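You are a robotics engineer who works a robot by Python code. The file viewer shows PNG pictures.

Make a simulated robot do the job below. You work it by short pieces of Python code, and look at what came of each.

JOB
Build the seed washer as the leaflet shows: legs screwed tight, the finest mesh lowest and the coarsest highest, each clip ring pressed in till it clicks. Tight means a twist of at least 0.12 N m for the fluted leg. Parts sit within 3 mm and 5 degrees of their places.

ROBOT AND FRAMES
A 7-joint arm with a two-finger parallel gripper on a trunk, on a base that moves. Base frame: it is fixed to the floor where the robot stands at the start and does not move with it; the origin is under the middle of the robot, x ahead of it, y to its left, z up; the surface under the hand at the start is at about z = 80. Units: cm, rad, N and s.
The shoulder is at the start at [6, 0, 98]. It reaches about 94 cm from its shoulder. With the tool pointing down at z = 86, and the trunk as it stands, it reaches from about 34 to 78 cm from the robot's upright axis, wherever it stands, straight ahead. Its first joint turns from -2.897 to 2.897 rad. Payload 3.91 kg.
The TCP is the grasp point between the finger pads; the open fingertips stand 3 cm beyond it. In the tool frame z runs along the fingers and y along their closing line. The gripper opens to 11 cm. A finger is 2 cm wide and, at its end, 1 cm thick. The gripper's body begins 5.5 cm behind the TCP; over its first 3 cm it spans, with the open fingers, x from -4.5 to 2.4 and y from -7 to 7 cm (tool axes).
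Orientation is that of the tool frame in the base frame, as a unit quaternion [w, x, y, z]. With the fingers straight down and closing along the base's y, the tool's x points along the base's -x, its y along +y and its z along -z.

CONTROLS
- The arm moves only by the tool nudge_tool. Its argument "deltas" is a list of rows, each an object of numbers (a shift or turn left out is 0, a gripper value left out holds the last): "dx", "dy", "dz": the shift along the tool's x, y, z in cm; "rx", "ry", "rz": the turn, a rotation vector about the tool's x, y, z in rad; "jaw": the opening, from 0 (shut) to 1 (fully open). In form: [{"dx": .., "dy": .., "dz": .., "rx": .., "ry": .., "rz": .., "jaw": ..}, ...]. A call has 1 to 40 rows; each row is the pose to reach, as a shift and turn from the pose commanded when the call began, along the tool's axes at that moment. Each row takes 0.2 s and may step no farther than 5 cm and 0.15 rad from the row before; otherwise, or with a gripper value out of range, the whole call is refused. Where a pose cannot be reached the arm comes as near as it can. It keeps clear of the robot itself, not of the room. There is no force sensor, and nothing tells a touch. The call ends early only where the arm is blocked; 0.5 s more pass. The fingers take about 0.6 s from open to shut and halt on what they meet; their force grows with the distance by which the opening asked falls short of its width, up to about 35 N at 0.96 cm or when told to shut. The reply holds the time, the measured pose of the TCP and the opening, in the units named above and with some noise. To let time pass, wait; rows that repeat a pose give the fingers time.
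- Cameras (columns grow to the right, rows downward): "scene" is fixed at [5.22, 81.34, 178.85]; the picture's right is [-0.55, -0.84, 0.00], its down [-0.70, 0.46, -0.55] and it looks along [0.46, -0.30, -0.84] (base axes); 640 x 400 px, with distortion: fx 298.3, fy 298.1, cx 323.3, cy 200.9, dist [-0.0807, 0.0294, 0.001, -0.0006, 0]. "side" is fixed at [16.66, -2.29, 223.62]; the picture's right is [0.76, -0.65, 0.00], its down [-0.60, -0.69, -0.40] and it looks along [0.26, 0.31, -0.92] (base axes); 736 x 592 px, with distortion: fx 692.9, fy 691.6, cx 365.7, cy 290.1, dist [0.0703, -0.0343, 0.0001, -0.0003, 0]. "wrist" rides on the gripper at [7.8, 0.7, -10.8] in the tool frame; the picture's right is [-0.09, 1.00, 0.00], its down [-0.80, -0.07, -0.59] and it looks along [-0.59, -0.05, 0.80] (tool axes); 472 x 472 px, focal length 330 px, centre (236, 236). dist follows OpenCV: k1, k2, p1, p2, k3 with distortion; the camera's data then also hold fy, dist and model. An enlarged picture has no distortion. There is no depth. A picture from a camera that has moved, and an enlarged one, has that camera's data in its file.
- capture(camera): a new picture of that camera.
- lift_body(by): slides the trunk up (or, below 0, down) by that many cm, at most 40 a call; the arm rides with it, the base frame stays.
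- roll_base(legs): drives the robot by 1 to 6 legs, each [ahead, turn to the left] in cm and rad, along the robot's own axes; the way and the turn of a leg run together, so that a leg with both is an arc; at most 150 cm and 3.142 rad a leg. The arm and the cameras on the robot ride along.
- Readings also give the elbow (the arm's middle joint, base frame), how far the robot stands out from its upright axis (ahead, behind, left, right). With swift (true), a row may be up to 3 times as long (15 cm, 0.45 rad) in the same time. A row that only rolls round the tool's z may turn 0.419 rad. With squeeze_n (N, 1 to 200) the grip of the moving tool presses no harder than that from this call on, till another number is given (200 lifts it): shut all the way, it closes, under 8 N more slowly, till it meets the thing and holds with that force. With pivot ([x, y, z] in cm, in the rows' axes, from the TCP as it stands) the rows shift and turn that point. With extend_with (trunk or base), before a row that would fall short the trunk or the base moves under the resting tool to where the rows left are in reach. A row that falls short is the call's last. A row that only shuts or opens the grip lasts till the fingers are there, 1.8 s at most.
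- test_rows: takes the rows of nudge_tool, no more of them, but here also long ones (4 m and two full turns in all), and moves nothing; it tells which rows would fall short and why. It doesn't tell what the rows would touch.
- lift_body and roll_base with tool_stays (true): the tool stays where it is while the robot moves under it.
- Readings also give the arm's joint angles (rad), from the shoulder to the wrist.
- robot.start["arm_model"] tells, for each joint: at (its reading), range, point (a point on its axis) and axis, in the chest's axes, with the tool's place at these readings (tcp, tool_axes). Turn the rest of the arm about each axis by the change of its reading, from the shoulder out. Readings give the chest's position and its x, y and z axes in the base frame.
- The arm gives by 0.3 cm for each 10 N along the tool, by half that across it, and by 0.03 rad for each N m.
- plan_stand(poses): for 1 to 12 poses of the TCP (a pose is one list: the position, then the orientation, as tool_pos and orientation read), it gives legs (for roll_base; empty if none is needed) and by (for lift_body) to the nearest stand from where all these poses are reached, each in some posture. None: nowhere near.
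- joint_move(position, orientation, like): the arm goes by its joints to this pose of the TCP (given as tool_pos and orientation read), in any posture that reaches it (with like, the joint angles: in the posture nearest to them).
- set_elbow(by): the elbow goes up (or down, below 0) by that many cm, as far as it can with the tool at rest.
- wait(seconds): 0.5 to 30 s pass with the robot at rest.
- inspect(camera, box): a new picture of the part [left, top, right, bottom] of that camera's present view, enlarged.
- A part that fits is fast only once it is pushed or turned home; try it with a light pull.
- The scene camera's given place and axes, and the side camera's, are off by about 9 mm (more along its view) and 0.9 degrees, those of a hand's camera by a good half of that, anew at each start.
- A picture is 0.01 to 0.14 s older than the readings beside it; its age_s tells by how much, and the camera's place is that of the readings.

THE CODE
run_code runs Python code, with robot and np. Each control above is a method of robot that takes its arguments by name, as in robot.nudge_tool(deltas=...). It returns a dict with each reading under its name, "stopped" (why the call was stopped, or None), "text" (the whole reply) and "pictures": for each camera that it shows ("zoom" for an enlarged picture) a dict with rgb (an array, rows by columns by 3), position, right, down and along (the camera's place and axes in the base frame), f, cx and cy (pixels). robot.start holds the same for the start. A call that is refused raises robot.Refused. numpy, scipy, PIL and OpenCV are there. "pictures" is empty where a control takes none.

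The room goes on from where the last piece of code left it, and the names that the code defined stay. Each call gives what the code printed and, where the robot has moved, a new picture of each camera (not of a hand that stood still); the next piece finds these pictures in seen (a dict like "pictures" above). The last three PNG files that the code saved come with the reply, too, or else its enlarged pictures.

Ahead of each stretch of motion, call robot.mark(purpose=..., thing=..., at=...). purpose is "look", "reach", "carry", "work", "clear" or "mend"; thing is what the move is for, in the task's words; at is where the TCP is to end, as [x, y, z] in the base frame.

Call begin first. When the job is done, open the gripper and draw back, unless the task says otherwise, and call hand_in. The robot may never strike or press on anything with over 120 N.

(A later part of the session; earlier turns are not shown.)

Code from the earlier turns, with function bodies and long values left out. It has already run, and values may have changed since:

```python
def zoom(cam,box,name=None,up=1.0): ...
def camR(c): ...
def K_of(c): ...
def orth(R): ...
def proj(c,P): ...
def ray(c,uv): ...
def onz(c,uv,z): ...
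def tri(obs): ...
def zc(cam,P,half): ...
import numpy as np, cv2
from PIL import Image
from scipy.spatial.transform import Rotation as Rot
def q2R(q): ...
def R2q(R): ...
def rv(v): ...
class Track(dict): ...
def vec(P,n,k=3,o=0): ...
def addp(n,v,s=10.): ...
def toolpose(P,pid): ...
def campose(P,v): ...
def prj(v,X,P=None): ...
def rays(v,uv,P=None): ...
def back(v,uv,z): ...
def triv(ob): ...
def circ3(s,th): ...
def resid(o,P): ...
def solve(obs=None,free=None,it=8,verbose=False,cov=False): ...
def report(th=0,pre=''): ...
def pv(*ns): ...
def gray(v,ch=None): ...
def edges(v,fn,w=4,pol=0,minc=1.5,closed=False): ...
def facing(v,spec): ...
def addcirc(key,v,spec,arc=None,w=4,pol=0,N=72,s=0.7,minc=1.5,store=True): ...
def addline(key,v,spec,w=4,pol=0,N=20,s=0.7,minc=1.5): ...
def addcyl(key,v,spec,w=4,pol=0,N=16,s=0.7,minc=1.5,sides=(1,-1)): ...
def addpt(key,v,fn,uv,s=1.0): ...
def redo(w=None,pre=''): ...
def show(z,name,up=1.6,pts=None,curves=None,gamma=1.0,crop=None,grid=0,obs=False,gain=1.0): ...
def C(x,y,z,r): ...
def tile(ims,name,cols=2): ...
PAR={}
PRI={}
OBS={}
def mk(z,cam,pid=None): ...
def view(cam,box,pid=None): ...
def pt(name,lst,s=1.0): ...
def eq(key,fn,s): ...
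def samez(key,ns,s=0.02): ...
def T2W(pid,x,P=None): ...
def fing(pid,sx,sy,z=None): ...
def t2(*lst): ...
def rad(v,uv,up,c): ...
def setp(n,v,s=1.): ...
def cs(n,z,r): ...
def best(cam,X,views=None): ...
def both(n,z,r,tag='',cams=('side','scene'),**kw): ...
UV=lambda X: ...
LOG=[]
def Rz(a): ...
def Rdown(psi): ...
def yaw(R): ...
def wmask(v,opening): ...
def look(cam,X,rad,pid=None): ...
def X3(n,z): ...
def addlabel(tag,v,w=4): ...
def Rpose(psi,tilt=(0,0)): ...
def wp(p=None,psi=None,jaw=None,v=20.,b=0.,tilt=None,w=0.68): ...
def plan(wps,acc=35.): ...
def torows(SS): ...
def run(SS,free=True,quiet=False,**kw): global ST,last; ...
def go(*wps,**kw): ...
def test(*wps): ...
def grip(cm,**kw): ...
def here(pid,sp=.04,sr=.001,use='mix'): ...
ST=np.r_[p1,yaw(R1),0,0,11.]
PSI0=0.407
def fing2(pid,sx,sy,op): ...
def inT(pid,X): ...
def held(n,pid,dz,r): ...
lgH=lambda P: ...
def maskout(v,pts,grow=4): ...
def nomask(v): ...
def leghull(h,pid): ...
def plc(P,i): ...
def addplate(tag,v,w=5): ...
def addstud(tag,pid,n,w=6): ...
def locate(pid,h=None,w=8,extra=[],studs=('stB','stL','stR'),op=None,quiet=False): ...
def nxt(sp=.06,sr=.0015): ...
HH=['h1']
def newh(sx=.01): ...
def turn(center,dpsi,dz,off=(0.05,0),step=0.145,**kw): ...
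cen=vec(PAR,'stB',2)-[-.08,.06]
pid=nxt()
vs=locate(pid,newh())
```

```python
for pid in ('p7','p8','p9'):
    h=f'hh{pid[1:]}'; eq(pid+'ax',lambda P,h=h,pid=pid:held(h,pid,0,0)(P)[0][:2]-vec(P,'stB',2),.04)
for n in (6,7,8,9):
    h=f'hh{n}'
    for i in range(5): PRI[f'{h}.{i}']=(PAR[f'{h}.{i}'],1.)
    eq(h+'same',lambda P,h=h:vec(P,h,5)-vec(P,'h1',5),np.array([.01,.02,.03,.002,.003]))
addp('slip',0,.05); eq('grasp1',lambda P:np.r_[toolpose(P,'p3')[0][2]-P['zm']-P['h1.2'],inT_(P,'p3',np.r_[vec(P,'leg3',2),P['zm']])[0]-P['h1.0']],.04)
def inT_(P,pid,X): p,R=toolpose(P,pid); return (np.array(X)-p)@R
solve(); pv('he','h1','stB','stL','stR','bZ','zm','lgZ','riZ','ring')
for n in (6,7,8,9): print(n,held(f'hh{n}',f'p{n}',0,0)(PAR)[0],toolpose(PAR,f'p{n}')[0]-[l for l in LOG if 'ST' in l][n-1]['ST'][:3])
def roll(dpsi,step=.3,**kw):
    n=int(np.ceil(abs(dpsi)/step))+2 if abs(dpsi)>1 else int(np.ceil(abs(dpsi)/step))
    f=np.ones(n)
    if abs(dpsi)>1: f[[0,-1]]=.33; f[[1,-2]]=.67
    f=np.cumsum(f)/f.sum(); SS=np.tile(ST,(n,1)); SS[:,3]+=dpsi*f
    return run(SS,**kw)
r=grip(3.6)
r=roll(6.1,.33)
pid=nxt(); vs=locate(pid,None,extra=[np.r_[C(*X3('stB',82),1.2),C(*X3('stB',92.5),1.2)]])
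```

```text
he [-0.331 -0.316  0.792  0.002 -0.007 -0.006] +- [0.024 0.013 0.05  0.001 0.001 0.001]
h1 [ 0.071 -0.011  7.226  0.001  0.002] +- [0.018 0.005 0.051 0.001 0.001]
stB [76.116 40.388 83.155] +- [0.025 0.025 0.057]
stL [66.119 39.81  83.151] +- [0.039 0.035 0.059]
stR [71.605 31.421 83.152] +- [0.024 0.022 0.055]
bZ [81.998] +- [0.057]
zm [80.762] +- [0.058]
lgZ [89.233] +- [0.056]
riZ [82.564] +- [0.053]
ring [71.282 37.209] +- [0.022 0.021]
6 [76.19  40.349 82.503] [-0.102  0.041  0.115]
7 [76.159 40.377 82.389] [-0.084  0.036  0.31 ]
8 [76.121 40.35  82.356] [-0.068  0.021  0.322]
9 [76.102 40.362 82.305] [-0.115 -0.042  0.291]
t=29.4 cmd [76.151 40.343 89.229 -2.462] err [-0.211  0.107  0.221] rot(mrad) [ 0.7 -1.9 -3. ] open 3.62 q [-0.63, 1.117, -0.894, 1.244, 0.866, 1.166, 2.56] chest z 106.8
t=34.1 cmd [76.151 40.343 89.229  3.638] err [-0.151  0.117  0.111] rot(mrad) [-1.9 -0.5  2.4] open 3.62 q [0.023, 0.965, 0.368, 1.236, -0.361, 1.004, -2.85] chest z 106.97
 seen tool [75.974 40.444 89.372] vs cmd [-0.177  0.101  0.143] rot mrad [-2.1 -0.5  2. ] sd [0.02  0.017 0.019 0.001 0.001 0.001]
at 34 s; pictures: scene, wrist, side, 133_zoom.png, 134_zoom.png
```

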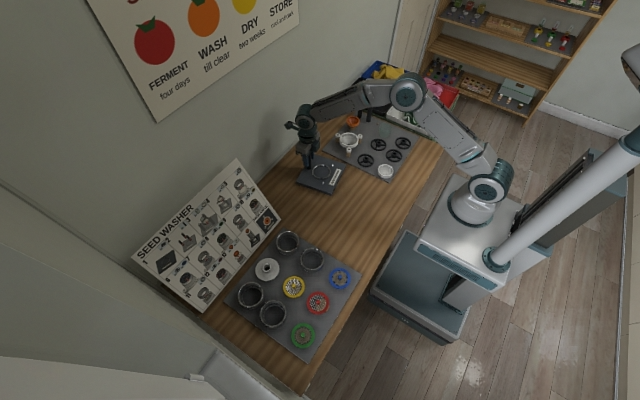

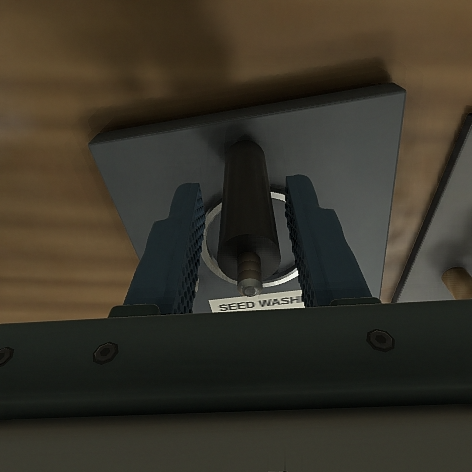

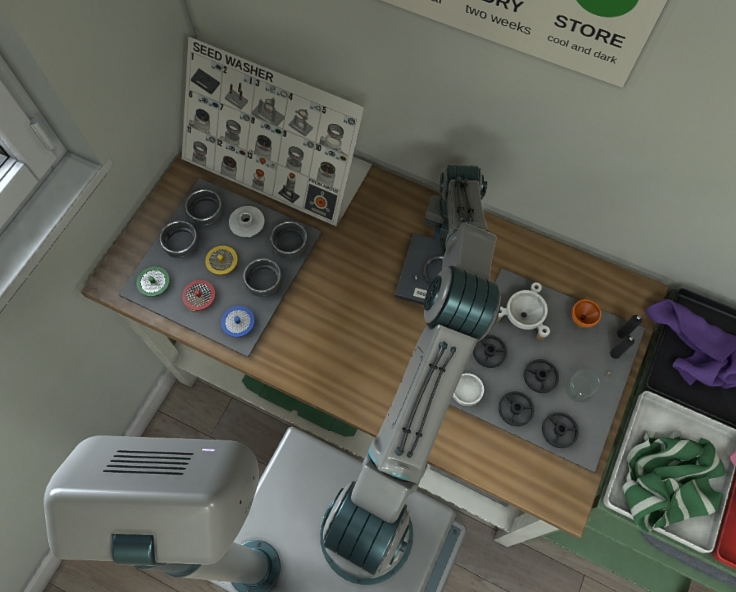

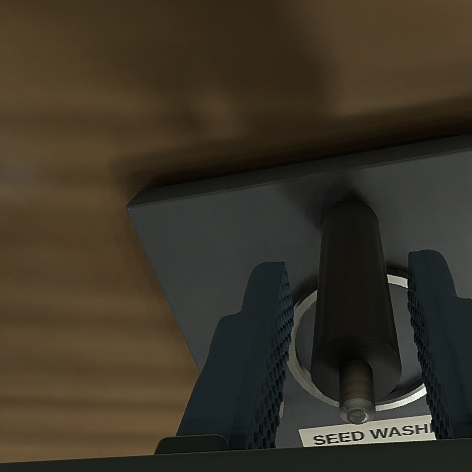

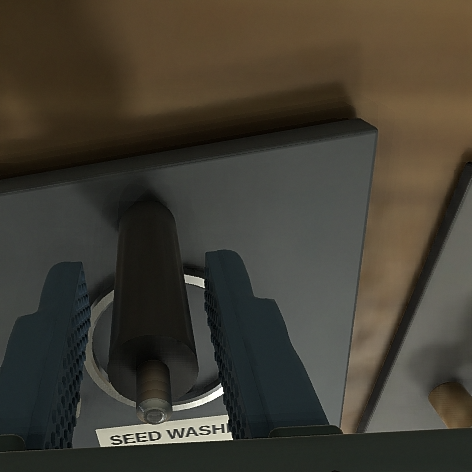

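```python
def blank(): Image.fromarray(np.zeros((8,8,3),np.uint8)).save('a.png')
def stroke(dpsi,dz=-.06,step=.28,**kw):
    n=int(np.ceil(abs(dpsi)/step))+2; f=np.ones(n); f[[0,-1]]=.33; f[[1,-2]]=.67
    f=np.cumsum(f)/f.sum(); SS=np.tile(ST,(n,1)); SS[:,3]+=dpsi*f; SS[:,2]+=dz
    return run(SS,free=False,**kw)
s=ST.copy(); s[:2]=[76.28,40.29]; s[6]=0
s1=s.copy(); s1[6]=3.6
r=run([s1,s],squeeze_n=15,free=False) if False else run([s,s,s,s,s],squeeze_n=15,free=False)
if r['opening']>2.3: r=grip(0)
pid=nxt(); HH[0]='h1'; h=newh(.1); vs=locate(pid,h); HH[0]=h
r=stroke(-6.3)
pid=nxt(); vs=locate(pid,newh())
tile([show(x,None,.6,obs=True,gamma=.6) for x in vs],'a.png',3)
```

```text
t=35.1 cmd [76.28  40.29  89.229  3.638] err [-0.18   0.14   0.081] rot(mrad) [-3.9 -1.   2.4] open 2.14 q [0.026, 0.967, 0.368, 1.234, -0.361, 1.005, -2.854] chest z 106.97
 seen tool [76.117 40.405 89.338] vs cmd [-0.163  0.115  0.109] rot mrad [-4.  -1.1  2.3] sd [0.051 0.037 0.021 0.001 0.002 0.001]
 in hand [ 0.097 -0.011  7.056  0.001  0.002] foot [76.204 40.432 82.282]
t=40.5 cmd [76.28  40.29  89.169 -2.662] err [-0.14   0.02   0.061] rot(mrad) [ 0.   0.  -1.7] open 2.1 q [-0.637, 1.138, -0.923, 1.236, 0.899, 1.183, 2.745] chest z 106.92
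 seen tool [76.108 40.359 89.244] vs cmd [-0.172  0.069  0.075] rot mrad [ 0.4  0.2 -1.6] sd [0.051 0.037 0.021 0.001 0.002 0.001]
 in hand [ 0.095 -0.012  7.04   0.001  0.002] foot [76.186 40.416 82.204]
at 40 s; pictures: scene, wrist, side, a.png
```

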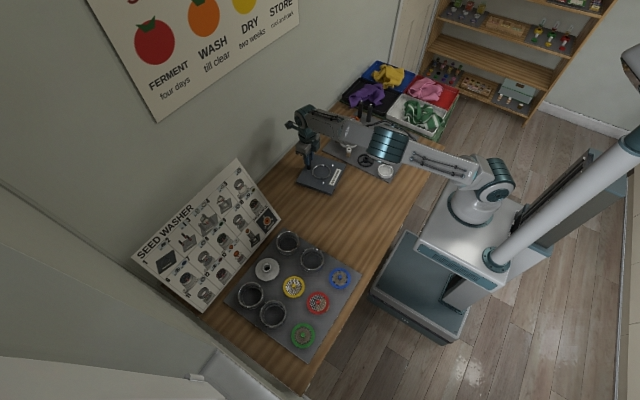

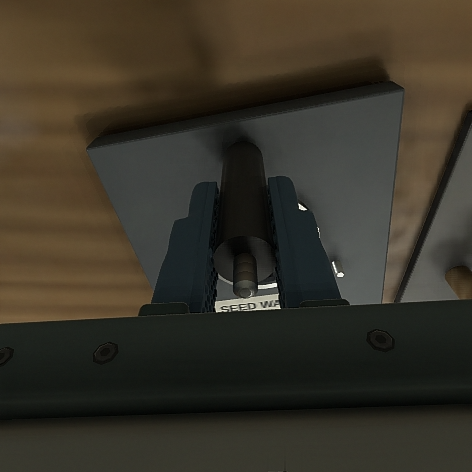

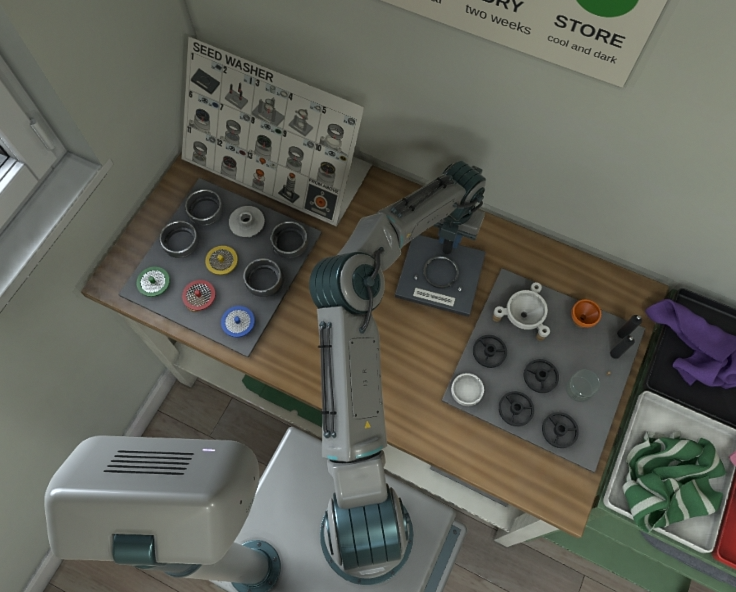

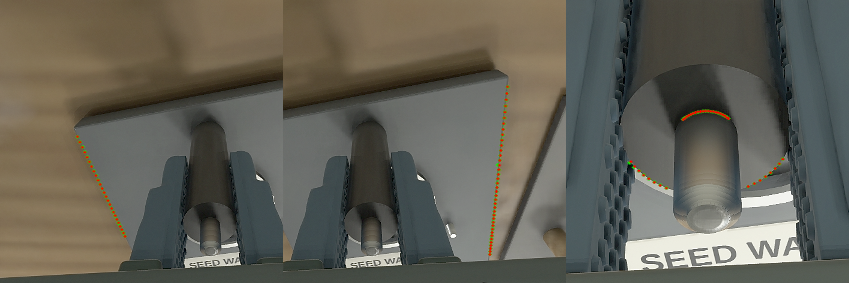

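```python
HIST=[]
def legz(pid,st,tag=None):
    "height of a standing leg, from the pin's foot; the leg's top may lean a little"
    n=f'lz{pid}'; addp(n,[PAR[st+'.0'],PAR[st+'.1'],PAR['bZ']+8.47+.15],[.02,.02,.5])
    vt=nomask(look('wrist',vec(PAR,n)+[0,0,.3],1.8,pid)); t=pid+'_z'
    addcirc(t+'p',vt,lambda P:(vec(P,n),P['pnR']),arc=(-55,55),w=22); addcirc(t+'t',vt,lambda P:(vec(P,n),P['lgR']),arc=[(-60,60),(95,140),(220,265)],w=22)
    sub=lambda:{k:o for k,o in OBS.items() if k.startswith(t)}; fr=lambda k:k.startswith(n+'.')
    solve(sub(),fr); redo(5,t); solve(sub(),fr)
    print(' leg top',vec(PAR,n),'gap',round(PAR[n+'.2']-lgH(PAR)-PAR['bZ'],3)); return vt
def legx(st): return [np.r_[C(*X3(st,82),1.2),C(*X3(st,92.5),1.2)]]
r=grip(3.6); r=roll(6.3,.36)
pid=nxt(); vs=locate(pid,None,extra=legx('stB')); vt=legz(pid,'stB')
r=grip(0,squeeze_n=6,free=False)
r=stroke(-6.3,dz=-.09)
pid=nxt(); vs=locate(pid,None,extra=legx('stB')); vt2=legz(pid,'stB')
tile([show(x,None,.7,obs=True,gamma=.6) for x in (vt,vt2)],'a.png',3)
```

```text
t=41.2 cmd [76.28  40.29  89.169 -2.662] err [-0.13   0.05   0.051] rot(mrad) [ 0.   0.  -1.7] open 3.56 q [-0.637, 1.138, -0.923, 1.234, 0.899, 1.183, 2.745] chest z 106.9
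t=45.7 cmd [76.28  40.29  89.169  3.638] err [-0.2    0.05   0.151] rot(mrad) [-1.9 -0.5  0.4] open 3.56 q [0.028, 0.972, 0.375, 1.23, -0.37, 1.005, -2.847] chest z 107.0
 seen tool [76.145 40.316 89.254] vs cmd [-0.135  0.026  0.085] rot mrad [-2.2 -1.   0.4] sd [0.019 0.018 0.019 0.001 0.001 0.001]
 leg top [76.127 40.363 90.691] gap 0.222
t=47.0 cmd [76.28  40.29  89.169  3.638] err [-0.2    0.1    0.111] rot(mrad) [0.  0.  0.4] open 2.12 q [0.028, 0.972, 0.375, 1.232, -0.37, 1.004, -2.847] chest z 106.99
t=52.4 cmd [76.28  40.29  89.079 -2.662] err [-0.1    0.03   0.041] rot(mrad) [-2.4  1.5 -1.7] open 2.1 q [-0.635, 1.145, -0.925, 1.229, 0.904, 1.187, 2.747] chest z 106.96
 seen tool [76.138 40.384 89.147] vs cmd [-0.142  0.094  0.068] rot mrad [-1.9  1.8 -1.8] sd [0.051 0.037 0.021 0.001 0.002 0.001]
 leg top [76.135 40.39  90.583] gap 0.114
at 52 s; pictures: scene, wrist, side, a.png
```

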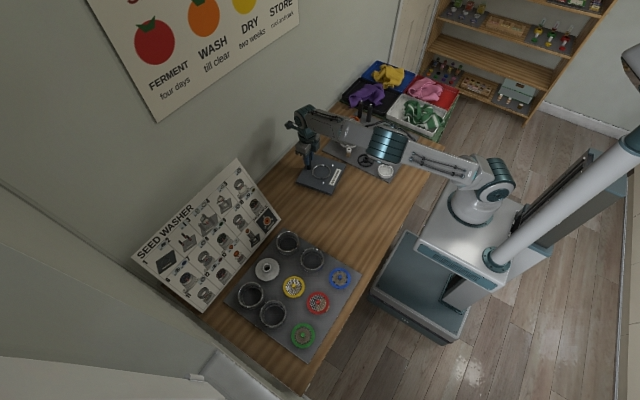

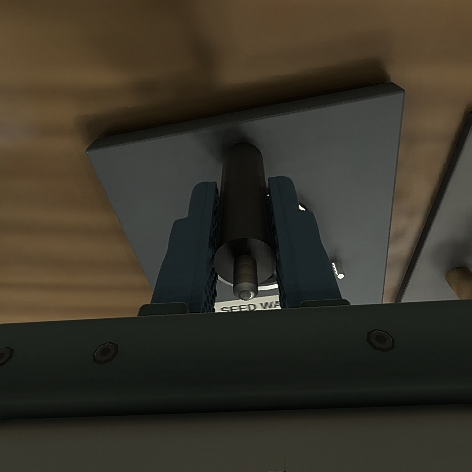

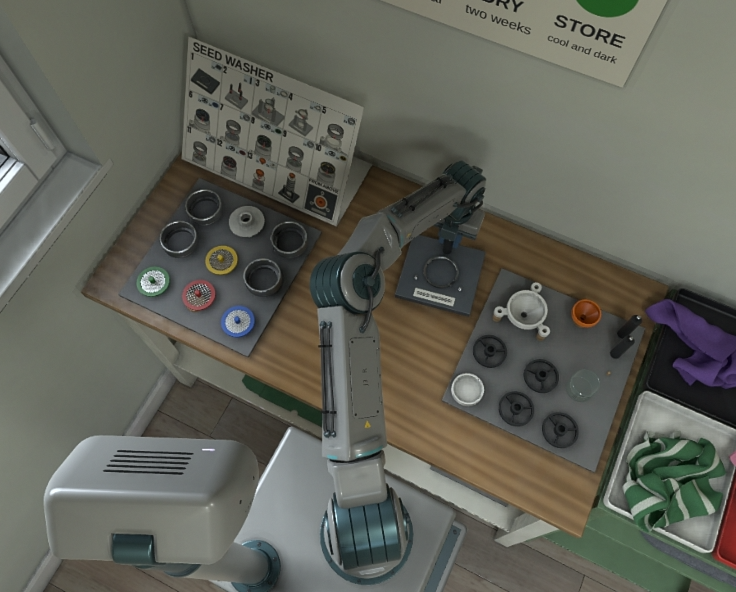

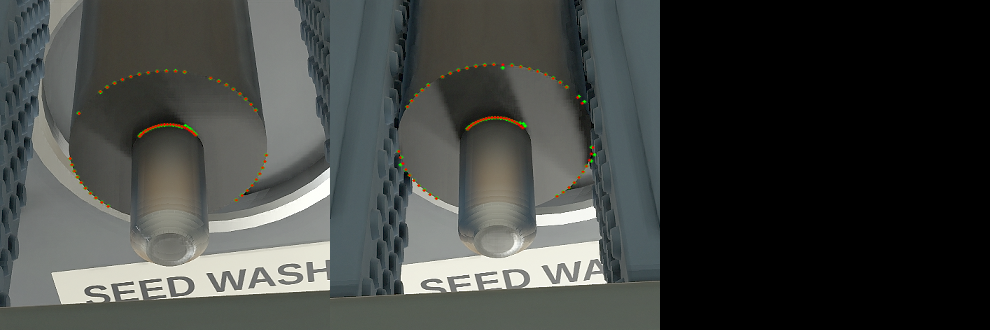

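```python
r=grip(3.6); r=roll(6.37,.36)
r=grip(0,squeeze_n=6,free=False)
r=stroke(-6.0,dz=-.09)
pid=nxt(); vs=locate(pid,None,extra=legx('stB')); vt2=legz(pid,'stB')
tile([show(x,None,.7,obs=True,gamma=.6) for x in (vs[0],vs[1],vt2)],'a.png',3)
```

```text
t=53.0 cmd [76.28  40.29  89.079 -2.662] err [-0.15   0.03   0.171] rot(mrad) [-1.9 -0.5  0.7] open 3.59 q [-0.635, 1.143, -0.925, 1.227, 0.902, 1.189, 2.744] chest z 106.97
t=57.4 cmd [76.28  40.29  89.079  3.708] err [-0.06   0.05   0.071] rot(mrad) [-1.9 -0.6  2.7] open 3.59 q [0.024, 0.972, 0.367, 1.23, -0.363, 1.004, -2.923] chest z 106.97
t=59.3 cmd [76.28  40.29  89.079  3.708] err [-0.03  -0.03   0.181] rot(mrad) [0.  0.  2.7] open 2.13 q [0.026, 0.97, 0.368, 1.229, -0.361, 1.005, -2.927] chest z 106.97
t=64.5 cmd [76.28  40.29  88.989 -2.292] err [0.01  0.07  0.171] rot(mrad) [ 1.8  0.8 -5. ] open 2.12 q [-0.613, 1.112, -0.862, 1.234, 0.843, 1.154, 2.403] chest z 106.72
 seen tool [76.196 40.38  89.14 ] vs cmd [-0.084  0.09   0.152] rot mrad [ 2.9  1.5 -3.9] sd [0.024 0.018 0.021 0.001 0.001 0.001]
 leg top [76.176 40.365 90.484] gap 0.015
at 64 s; pictures: scene, wrist, side, a.png
```

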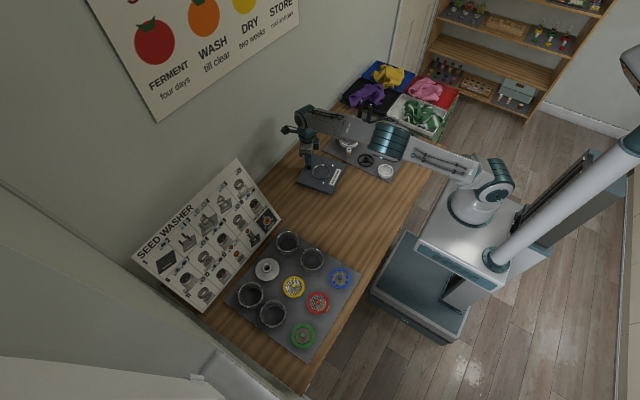

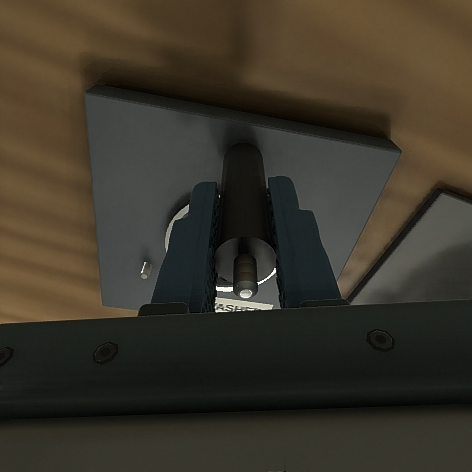

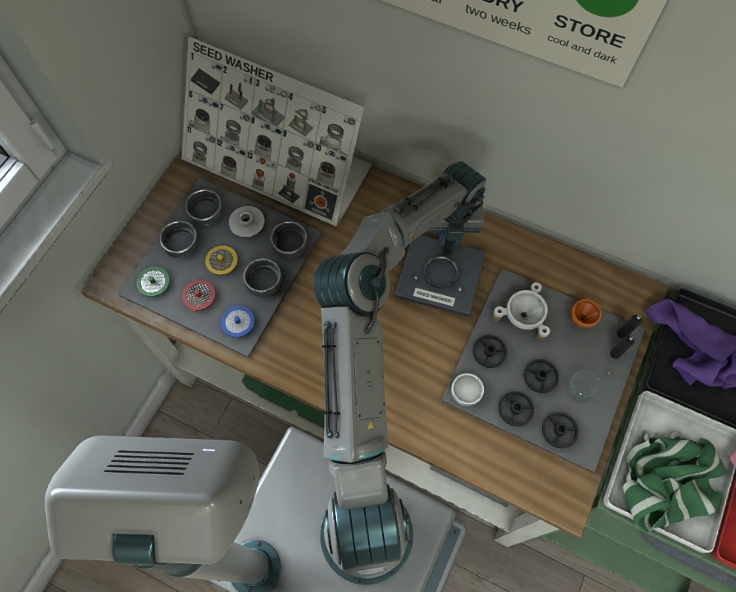

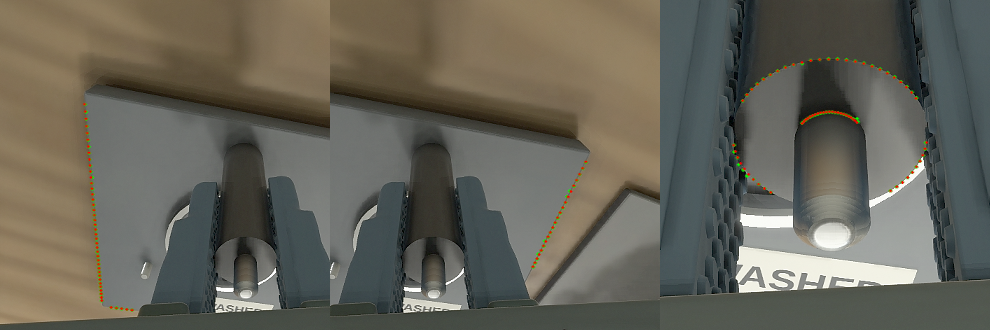

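```python
def enh(v,up=1.0,lo=1,hi=70):
    g=v['rgb'].astype(float).mean(2); a,b=np.percentile(g,[lo,hi]); g=np.clip((g-a)/(b-a),0,1)*255
    return cv2.resize(np.dstack([g]*3).astype(np.uint8),None,fx=up,fy=up)
def legpic(pid,n=3):
    v=view('wrist',[203,175,283,255],pid)
    v['rgb']=np.mean([v['rgb']]+[view('wrist',[203,175,283,255],pid)['rgb'] for i in range(n-1)],0); return v
A=legpic(pid)
r=grip(0,squeeze_n=18,free=False) if False else None
SS=np.tile(ST,(4,1)); SS[:,3]-=[0,.06,.17,.27]
r=run(SS,free=False,squeeze_n=18)
pid=nxt(); vs=locate(pid,None,extra=legx('stB')); vt2=legz(pid,'stB'); B=legpic(pid)
tile([enh(A),enh(B)],'a.png',2)
```

```text
t=65.8 cmd [76.28  40.29  88.989 -2.562] err [0.01  0.06  0.171] rot(mrad) [ 3.1 -3.3 -2.3] open 2.07 q [-0.637, 1.14, -0.923, 1.237, 0.904, 1.178, 2.644] chest z 106.89
 seen tool [76.24  40.427 89.143] vs cmd [-0.04   0.137  0.154] rot mrad [ 3.7 -3.  -2.3] sd [0.051 0.037 0.021 0.001 0.001 0.001]
 leg top [76.18  40.394 90.436] gap -0.033
at 66 s; pictures: scene, wrist, side, a.png
```

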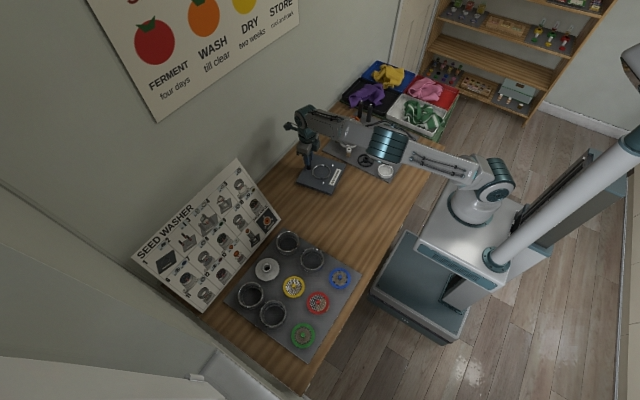

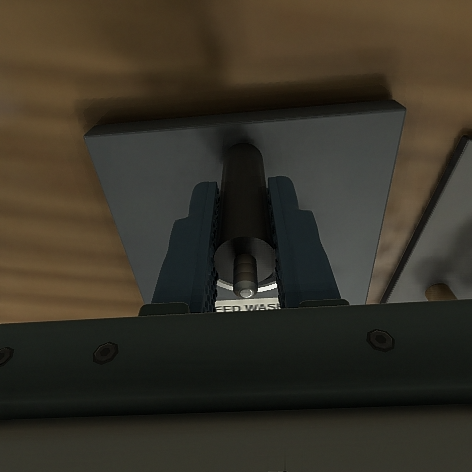

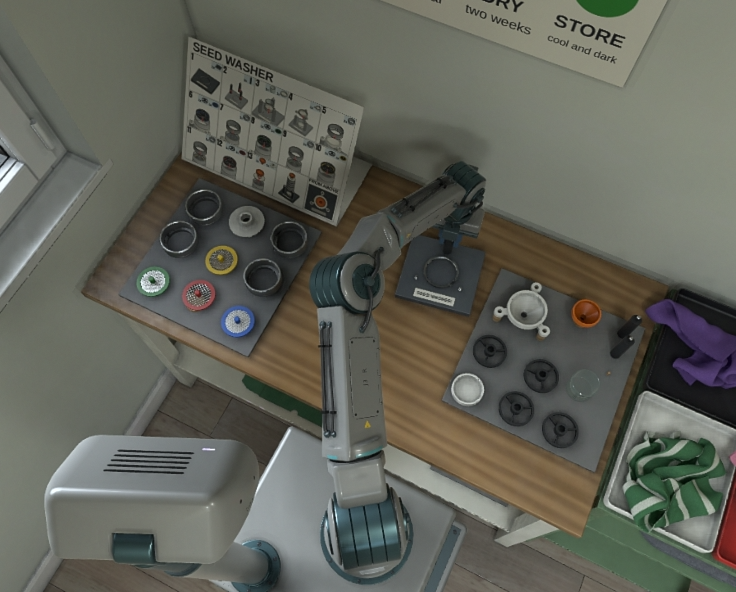

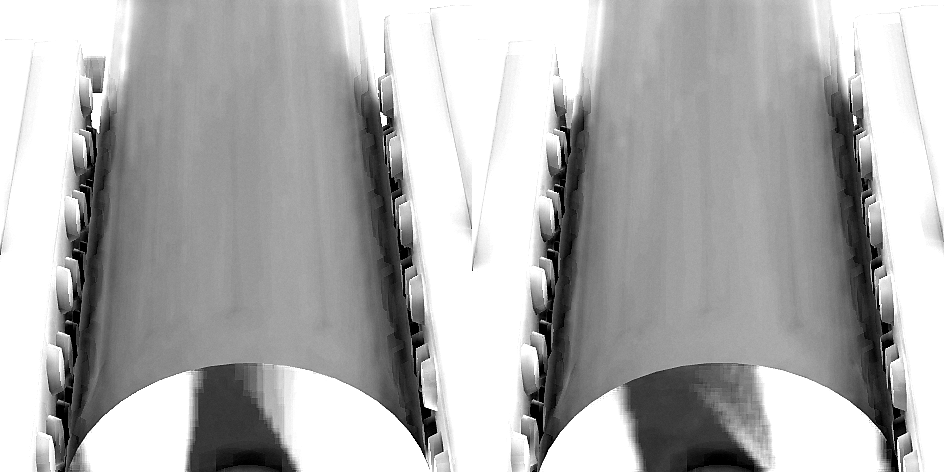

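```python
SS=np.tile(ST,(3,1)); SS[:,3]-=[.08,.2,.3]
r=run(SS,free=False)
pid=nxt(); vs=locate(pid,None,extra=legx('stB')); vt2=legz(pid,'stB'); A=B; B=legpic(pid)
tile([enh(A,lo=10,hi=60),enh(B,lo=10,hi=60)],'a.png',2)
```

```text
t=66.7 cmd [76.28  40.29  88.989 -2.862] err [0.    0.05  0.161] rot(mrad) [ 2.5 -3.7  4.9] open 2.06 q [-0.651, 1.157, -0.96, 1.237, 0.939, 1.196, 2.922] chest z 106.89
 seen tool [76.153 40.359 89.153] vs cmd [-0.127  0.069  0.165] rot mrad [ 2.8 -3.3  6.1] sd [0.02  0.019 0.02  0.001 0.001 0.001]
 leg top [76.14  40.366 90.49 ] gap 0.021
at 67 s; pictures: scene, wrist, side, a.png
```

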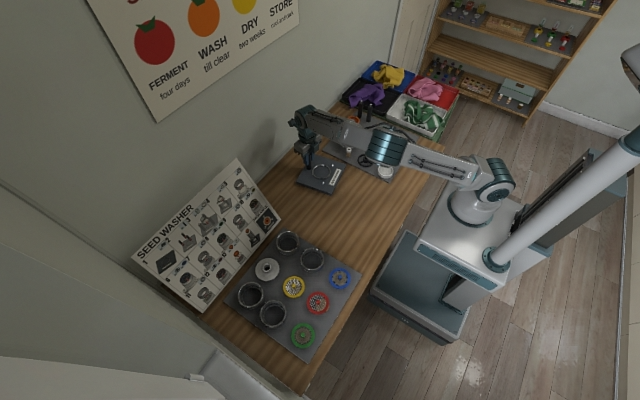

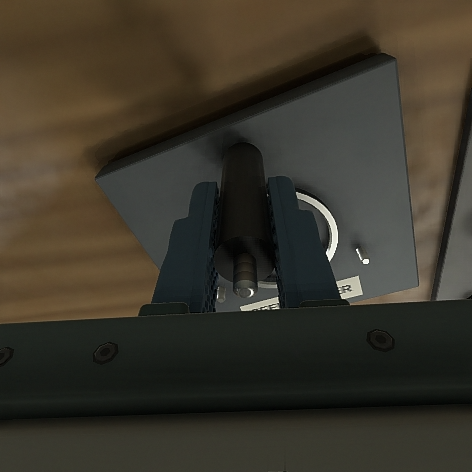

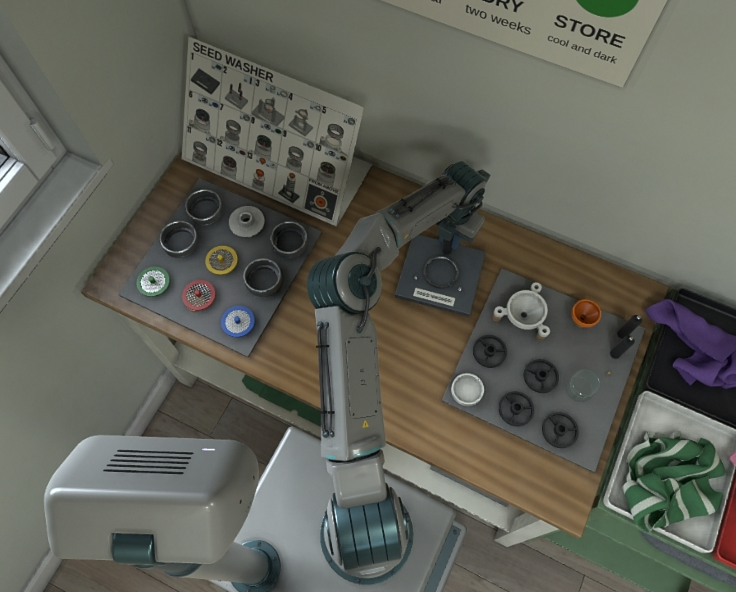

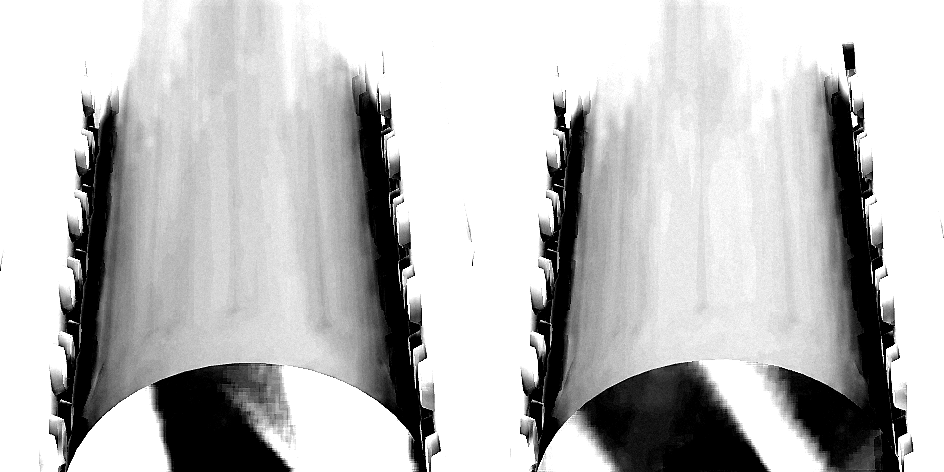

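```python
def yawerr(pid):
    tag=pid+'_'; sub={k:o for k,o in OBS.items() if k.startswith(tag) and not k.startswith(tag+'z') and 'ax' not in k}
    old=PRI[pid+'.5']; PRI[pid+'.5']=(0,.05); solve(sub,lambda k:k.startswith(pid+'.')); PRI[pid+'.5']=old
    return 1000*Rot.from_matrix(toolpose(PAR,pid)[1]@Rpose(ST[3],ST[4:6]).T).as_rotvec()[2]
y0=yawerr(pid)
r=grip(3.6)
pid=nxt(); vs=locate(pid,None,extra=legx('stB')); y1=yawerr(pid); print('yaw',y0,y1,'torque',(y0-y1)/30); vt2=legz(pid,'stB'); A=B; B=legpic(pid)
tile([enh(A,lo=10,hi=60),enh(B,lo=10,hi=60)],'a.png',2)
```

```text
t=67.2 cmd [76.28  40.29  88.989 -2.862] err [-0.07  -0.05   0.151] rot(mrad) [ 0.3 -2.  -7.2] open 3.58 q [-0.651, 1.157, -0.962, 1.241, 0.939, 1.194, 2.929] chest z 106.89
 seen tool [76.118 40.212 89.11 ] vs cmd [-0.162 -0.078  0.121] rot mrad [ 1.2 -2.1 -6.3] sd [0.019 0.021 0.019 0.001 0.001 0.001]
yaw 7.3342543501492194 -4.272276742833131 torque 0.3868843697660784
 leg top [76.14  40.384 90.484] gap 0.015
at 67 s; pictures: scene, wrist, side, a.png
```

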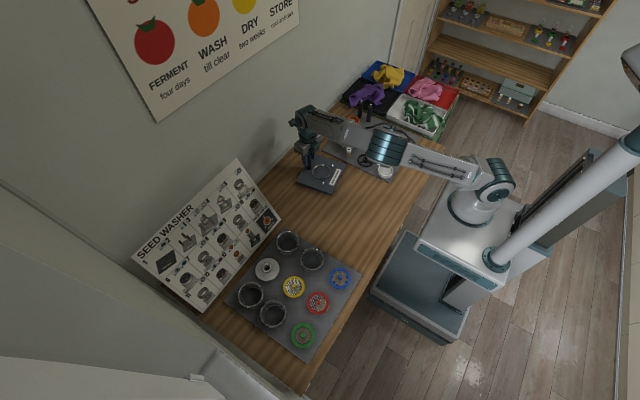

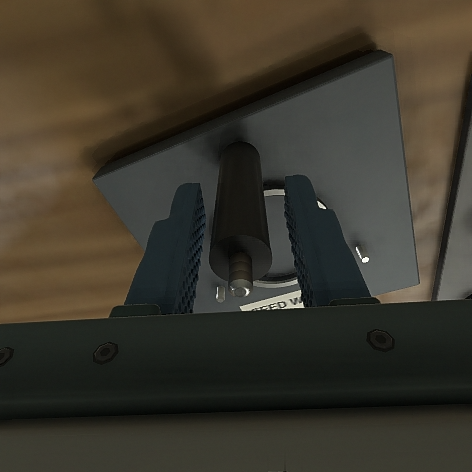

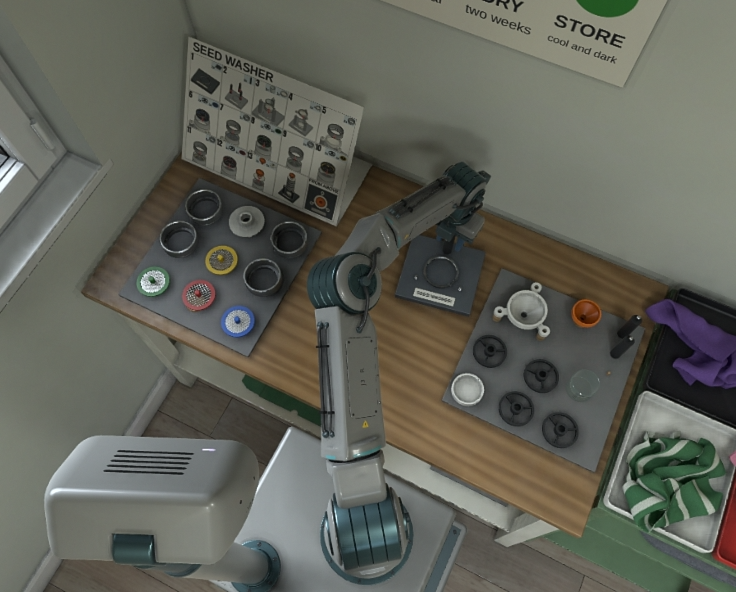

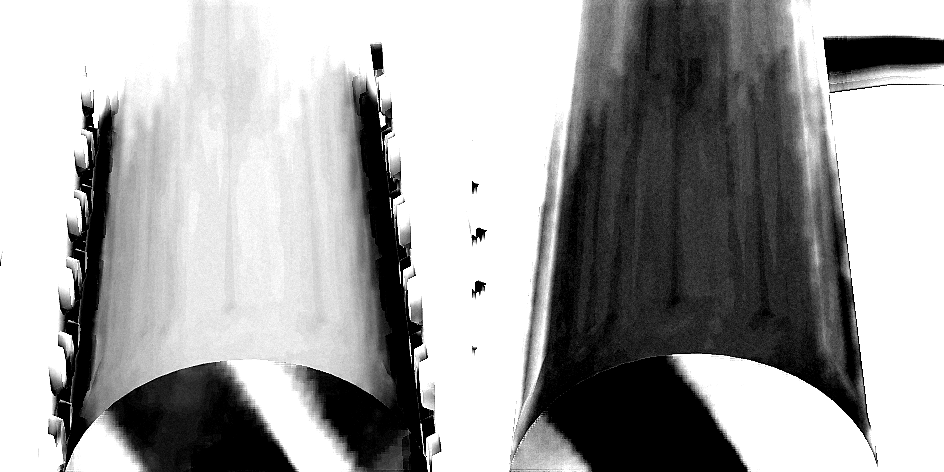

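```python
def prune(keep=()):
    "drop one-off observations from the global fit"
    for k in list(OBS):
        if '_z' in k or (k.startswith('p') and k.split('_')[0][1:].isdigit() and int(k.split('_')[0][1:])>9 and k.split('_')[0] not in keep): OBS.pop(k)
prune()
L2=vec(PAR,'leg2',2); print(L2)
robot.mark(purpose='reach',thing='fluted leg',at=[*L2,88.0])
W=[wp([ST[0],ST[1],98.5],v=14,b=3),wp([L2[0]+.13,L2[1]-.05,98.0],psi=PSI0,jaw=4.0,b=3.5,w=.73),wp([L2[0]+.13,L2[1]-.05,88.0],v=9)]
if 'every row' in test(*W): r=go(*W)
def fitleg(n,pid):
    v=look('wrist',X3(n,87),5.0,pid); t=pid+'_'
    addcirc(t+'legb',v,cs(n,'zm','lgR'),arc=(-70,70),w=10,pol=1); addcirc(t+'legt',v,cs(n,'lgZ','lgR'),arc=[(85,140),(220,275)],w=12,pol=1); addcirc(t+'pinb',v,cs(n,'lgZ','pnR'),arc=(-60,60),w=10)
    sub=lambda:{k:o for k,o in OBS.items() if k.startswith(t)}; fr=lambda k:k.startswith(pid+'.')
    solve(sub(),fr); redo(3,t); solve(sub(),fr); report(1,t)
    p,R=toolpose(PAR,pid); print('tool',p,'vs cmd',p-ST[:3],'leg in tool',inT(pid,X3(n,87)),'world d',X3(n,87)-p); return v
pid=nxt(); v=fitleg('leg2',pid); show(v,'a.png',1.2,obs=True,gamma=.6)
```

```text
[86.664 -0.465]
32 rows: every row is in reach
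t=74.1 cmd [86.794 -0.515 88.     0.407] err [-0.104  0.105  0.07 ] rot(mrad) [-0.4  2.  -2.4] open 3.88 q [0.309, 1.0, -0.34, 1.199, 0.34, 0.998, -0.696] chest z 107.05
tool [86.645 -0.397 88.081] vs cmd [-0.149  0.119  0.081] leg in tool [ 0.01  -0.07   1.081] world d [ 0.019 -0.069 -1.081]
at 74 s; pictures: scene, wrist, side, a.png
```

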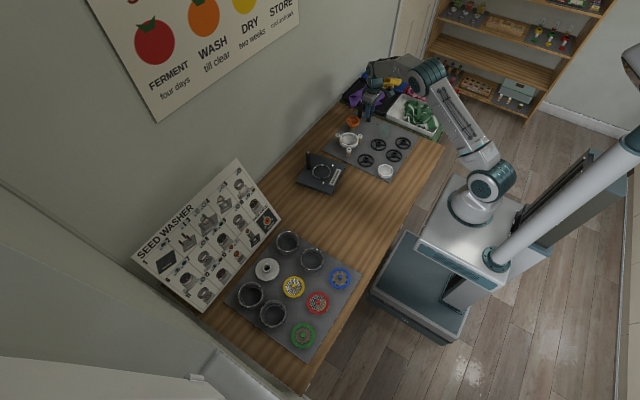

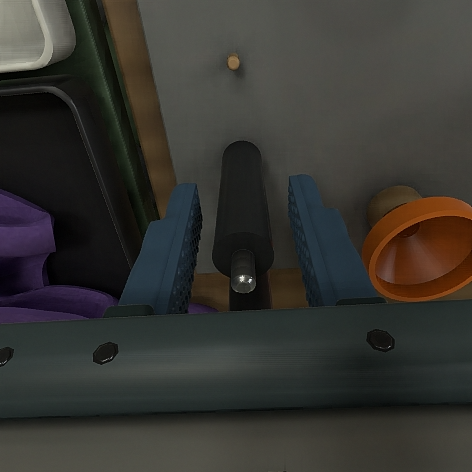

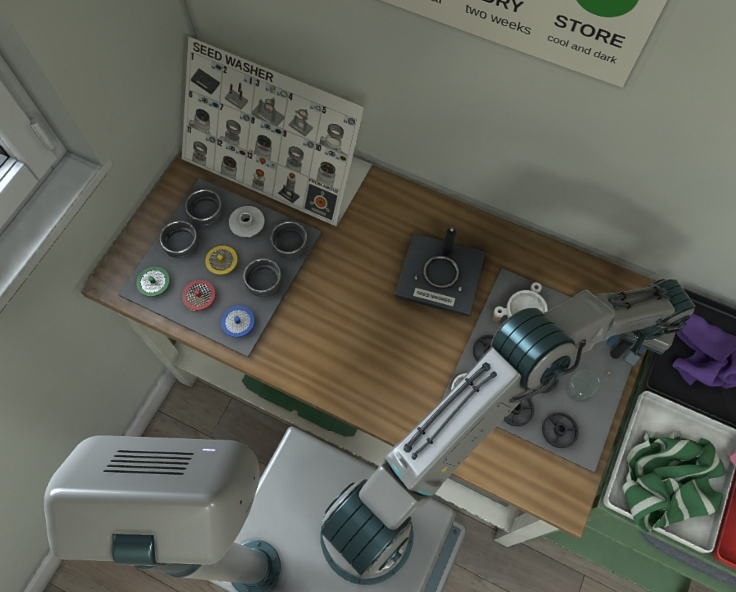

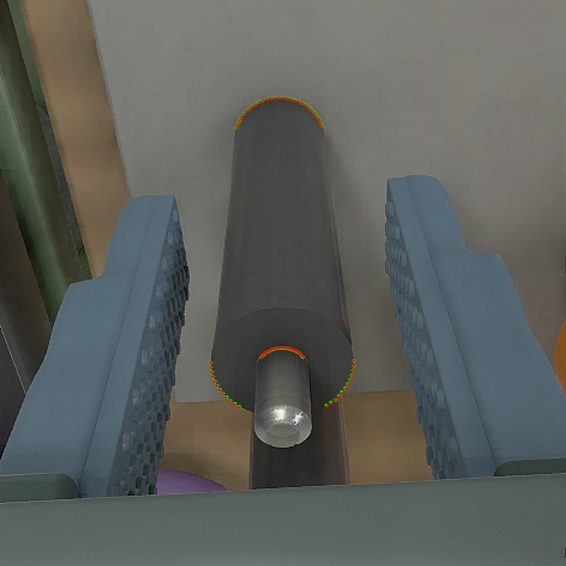

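```python
def close(d=(0,0,0),sq=14,n=4):
    s=ST.copy(); s[:3]+=d; s[6]=0
    s0=s.copy(); s0[6]=ST[6]
    if np.linalg.norm(d)>0.02: return run([s0,s],squeeze_n=sq,free=False)
    return run([s],squeeze_n=sq,free=False)
r=close((0.01,-.06,0))
SL=vec(PAR,'stL'); print(SL)
W=[wp([ST[0],ST[1],97.0],v=12,b=5),wp([SL[0]+.12,SL[1]-.12,97.0],psi=3.76,b=4,w=.73),wp([SL[0]+.12,SL[1]-.12,91.0],v=7)]
if 'every row' in test(*W) and 1.9<r['opening']<2.3:
    robot.mark(purpose='carry',thing='fluted leg',at=[SL[0],SL[1],89.6])
    r=go(*W)
    pid=nxt(); HH[0]='h1'; h=newh(.05); vs=locate(pid,h,extra=legx('stB'))
    tile([show(x,None,.8,obs=True,gamma=.6) for x in vs],'a.png',3)
```

```text
t=75.8 cmd [86.804 -0.575 88.     0.407] err [-0.024 -0.055  0.14 ] rot(mrad) [-0.4  2.  -2.4] open 2.11 q [0.311, 1.0, -0.34, 1.199, 0.34, 0.998, -0.698] chest z 107.05
[66.119 39.81  83.151]
30 rows: every row is in reach
t=82.3 cmd [66.239 39.69  91.     3.76 ] err [-0.049 -0.     0.05 ] rot(mrad) [ 1.2 -3.8  1.7] open 2.14 q [0.005, 0.749, 0.387, 1.635, -0.358, 0.826, -2.827] chest z 107.06
 seen tool [66.156 39.698 90.987] vs cmd [-0.083  0.008 -0.013] rot mrad [ 1.  -2.7  1.1] sd [0.014 0.014 0.013 0.001 0.001 0.001]
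 in hand [ 0.02  -0.012  7.314  0.001  0.002] foot [66.185 39.727 83.672]
p20_1pl1 cur 12 1.79
at 82 s; pictures: scene, wrist, side, a.png
```

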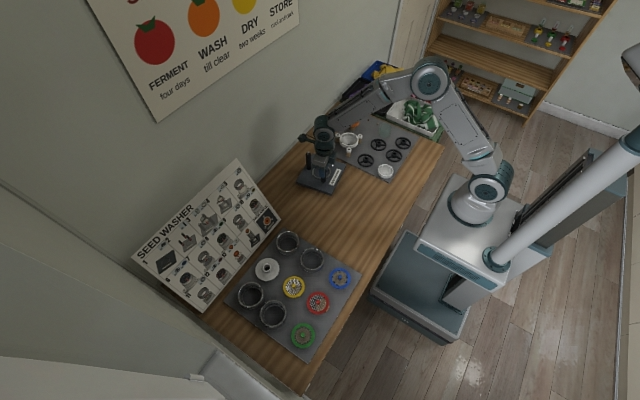

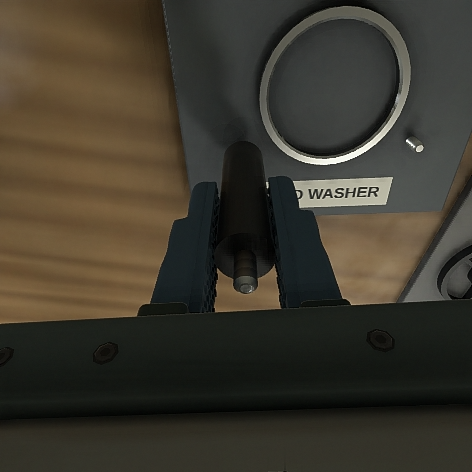

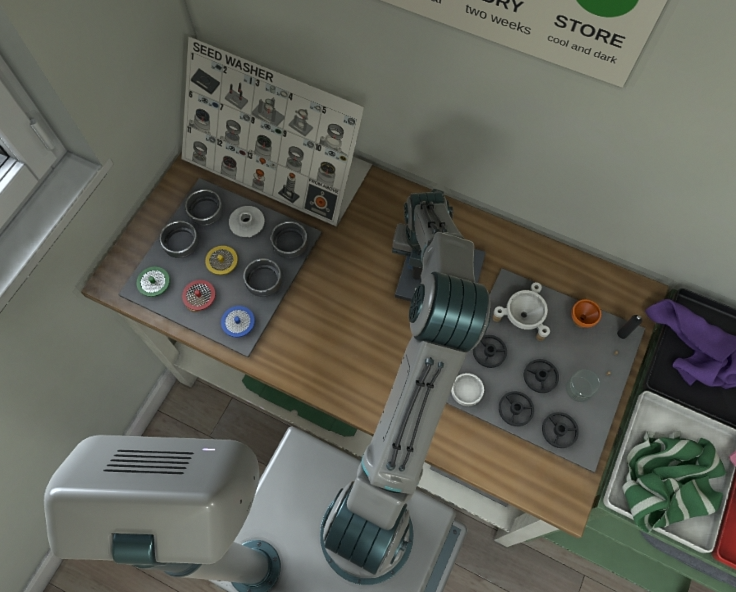

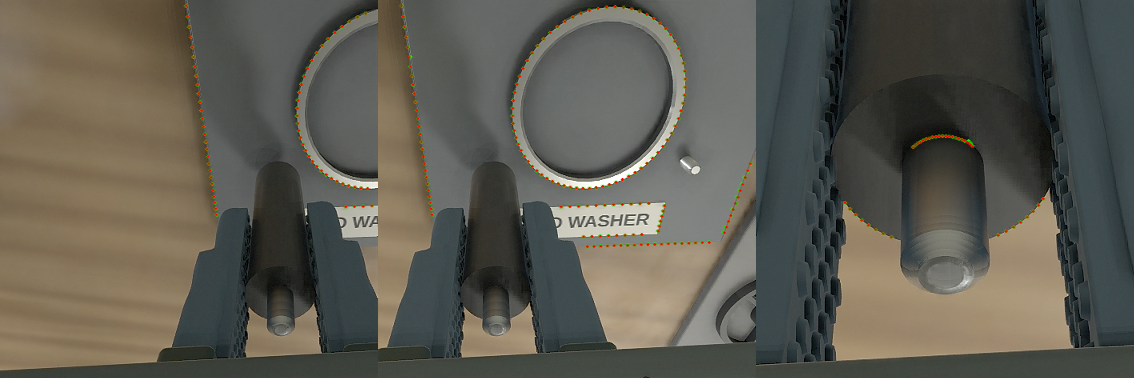

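```python
def studsym(n):
    c=vec(PAR,'ring',2); a=np.mean([np.arctan2(*(vec(PAR,k,2)-c)[::-1])-o for k,o in (('stB',0),('stR',-2*np.pi/3))])
    a+={'stB':0,'stL':2*np.pi/3,'stR':-2*np.pi/3}[n]; return c+5.795*np.array([np.cos(a),np.sin(a)])
ft=held(h,pid,0,0)(PAR)[0]; d=np.r_[studsym('stL')-ft[:2],82.39-.17-ft[2]]; print(d)
tg=ST[:3]+d
r=go(wp([tg[0],tg[1],ST[2]-.35],v=2,b=.2),wp(tg,v=1.6),free=False)
HH[0]=h; pid=nxt(); h=newh(); vs=locate(pid,h,extra=legx('stB')); blank()
```

```text
[-0.079  0.09  -1.452]
t=83.5 cmd [66.16  39.78  89.548  3.76 ] err [-0.01   0.09   0.092] rot(mrad) [ 1.2 -3.8  1.7] open 2.15 q [-0.002, 0.768, 0.382, 1.641, -0.37, 0.801, -2.817] chest z 107.06
 seen tool [66.091 39.812 89.702] vs cmd [-0.07   0.033  0.155] rot mrad [-0.1 -3.4 -0.9] sd [0.012 0.012 0.013 0.001 0.001 0.001]
 in hand [ 0.022 -0.011  7.326  0.001  0.002] foot [66.126 39.833 82.376]
p21_1pl1 cur 6 1.24
at 83 s; pictures: scene, wrist, side, a.png
```

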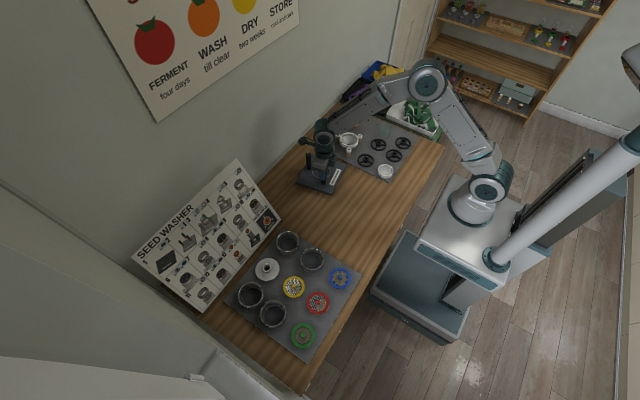

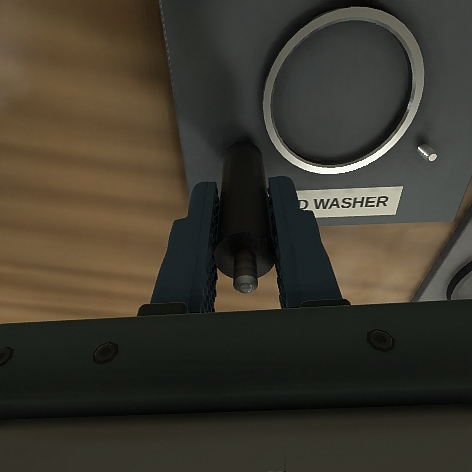

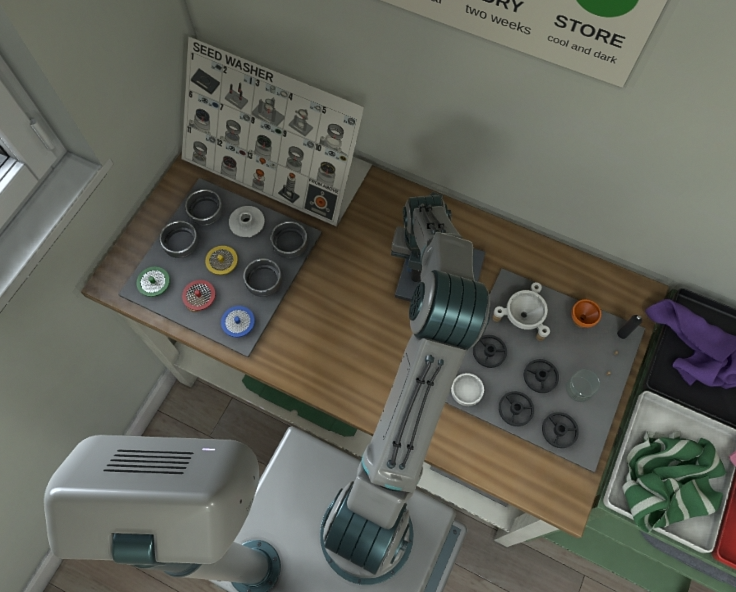

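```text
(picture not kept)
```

```python
robot.mark(purpose='work',thing='fluted leg',at=[SL[0],SL[1],89.3])
def meas(st,others):
    global pid,vs
    pid=nxt(); ex=legx(st)
    for o in others: ex+=legx(o)
    vs=locate(pid,None,extra=ex,studs=[s for s in('stB','stL','stR') if s!=st and s not in others]); legz(pid,st); return PAR[f'lz{pid}.2']-lgH(PAR)-PAR['bZ']
tot=0
r=stroke(-6.48,dz=-.04); tot+=6.48; g1=meas('stL',['stB'])
if g1<0.34:
    for k in range(2):
        r=grip(3.6,quiet=True); r=roll(6.5 if k else 6.52,.36); r=grip(0,squeeze_n=12,free=False,quiet=True)
        r=stroke(-6.5,dz=-.05 if k==0 else -.1); tot+=6.5; g=meas('stL',['stB'])
print(tot/2/np.pi); blank()
```

```text
t=89.0 cmd [66.16  39.78  89.508 -2.72 ] err [-0.12   0.     0.242] rot(mrad) [ 4.7 -3.1  3.4] open 2.11 q [-0.932, 1.052, -1.068, 1.637, 1.023, 1.101, 2.677] chest z 106.93
 seen tool [66.09  39.79  89.635] vs cmd [-0.07   0.011  0.127] rot mrad [ 4.1 -1.9  2.5] sd [0.013 0.013 0.012 0.001 0.001 0.001]
 leg top [66.105 39.799 90.798] gap 0.329
t=94.4 cmd [66.16  39.78  89.508  3.8  ] err [-0.1    0.09   0.202] rot(mrad) [ 1.9  0.6 -0.4] open 3.62 q [0.005, 0.771, 0.389, 1.639, -0.372, 0.805, -2.861] chest z 107.17
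t=101.4 cmd [66.16  39.78  89.458 -2.7  ] err [-0.16   0.04   0.082] rot(mrad) [ 2.   0.4 -2.1] open 2.07 q [-0.918, 1.038, -1.042, 1.637, 1.004, 1.086, 2.672] chest z 106.86
 seen tool [66.062 39.789 89.547] vs cmd [-0.098  0.01   0.089] rot mrad [ 1.8  1.3 -1.6] sd [0.013 0.013 0.012 0.001 0.001 0.001]
 leg top [66.121 39.824 90.673] gap 0.204
t=106.6 cmd [66.16  39.78  89.458  3.8  ] err [-0.13   0.17   0.192] rot(mrad) [1.9 0.6 3.4] open 3.59 q [0.016, 0.777, 0.408, 1.635, -0.391, 0.812, -2.845] chest z 107.04
t=113.7 cmd [66.16  39.78  89.358 -2.7  ] err [-0.15   0.05   0.142] rot(mrad) [ 3.9  0.9 -4. ] open 2.14 q [-0.913, 1.03, -1.026, 1.641, 0.993, 1.072, 2.677] chest z 107.05
 seen tool [66.12  39.804 89.5  ] vs cmd [-0.04   0.024  0.142] rot mrad [ 3.5  1.1 -2.6] sd [0.013 0.013 0.012 0.001 0.001 0.001]
 leg top [66.131 39.814 90.581] gap 0.111
3.100338291430121
at 114 s; pictures: scene, wrist, side, a.png
```

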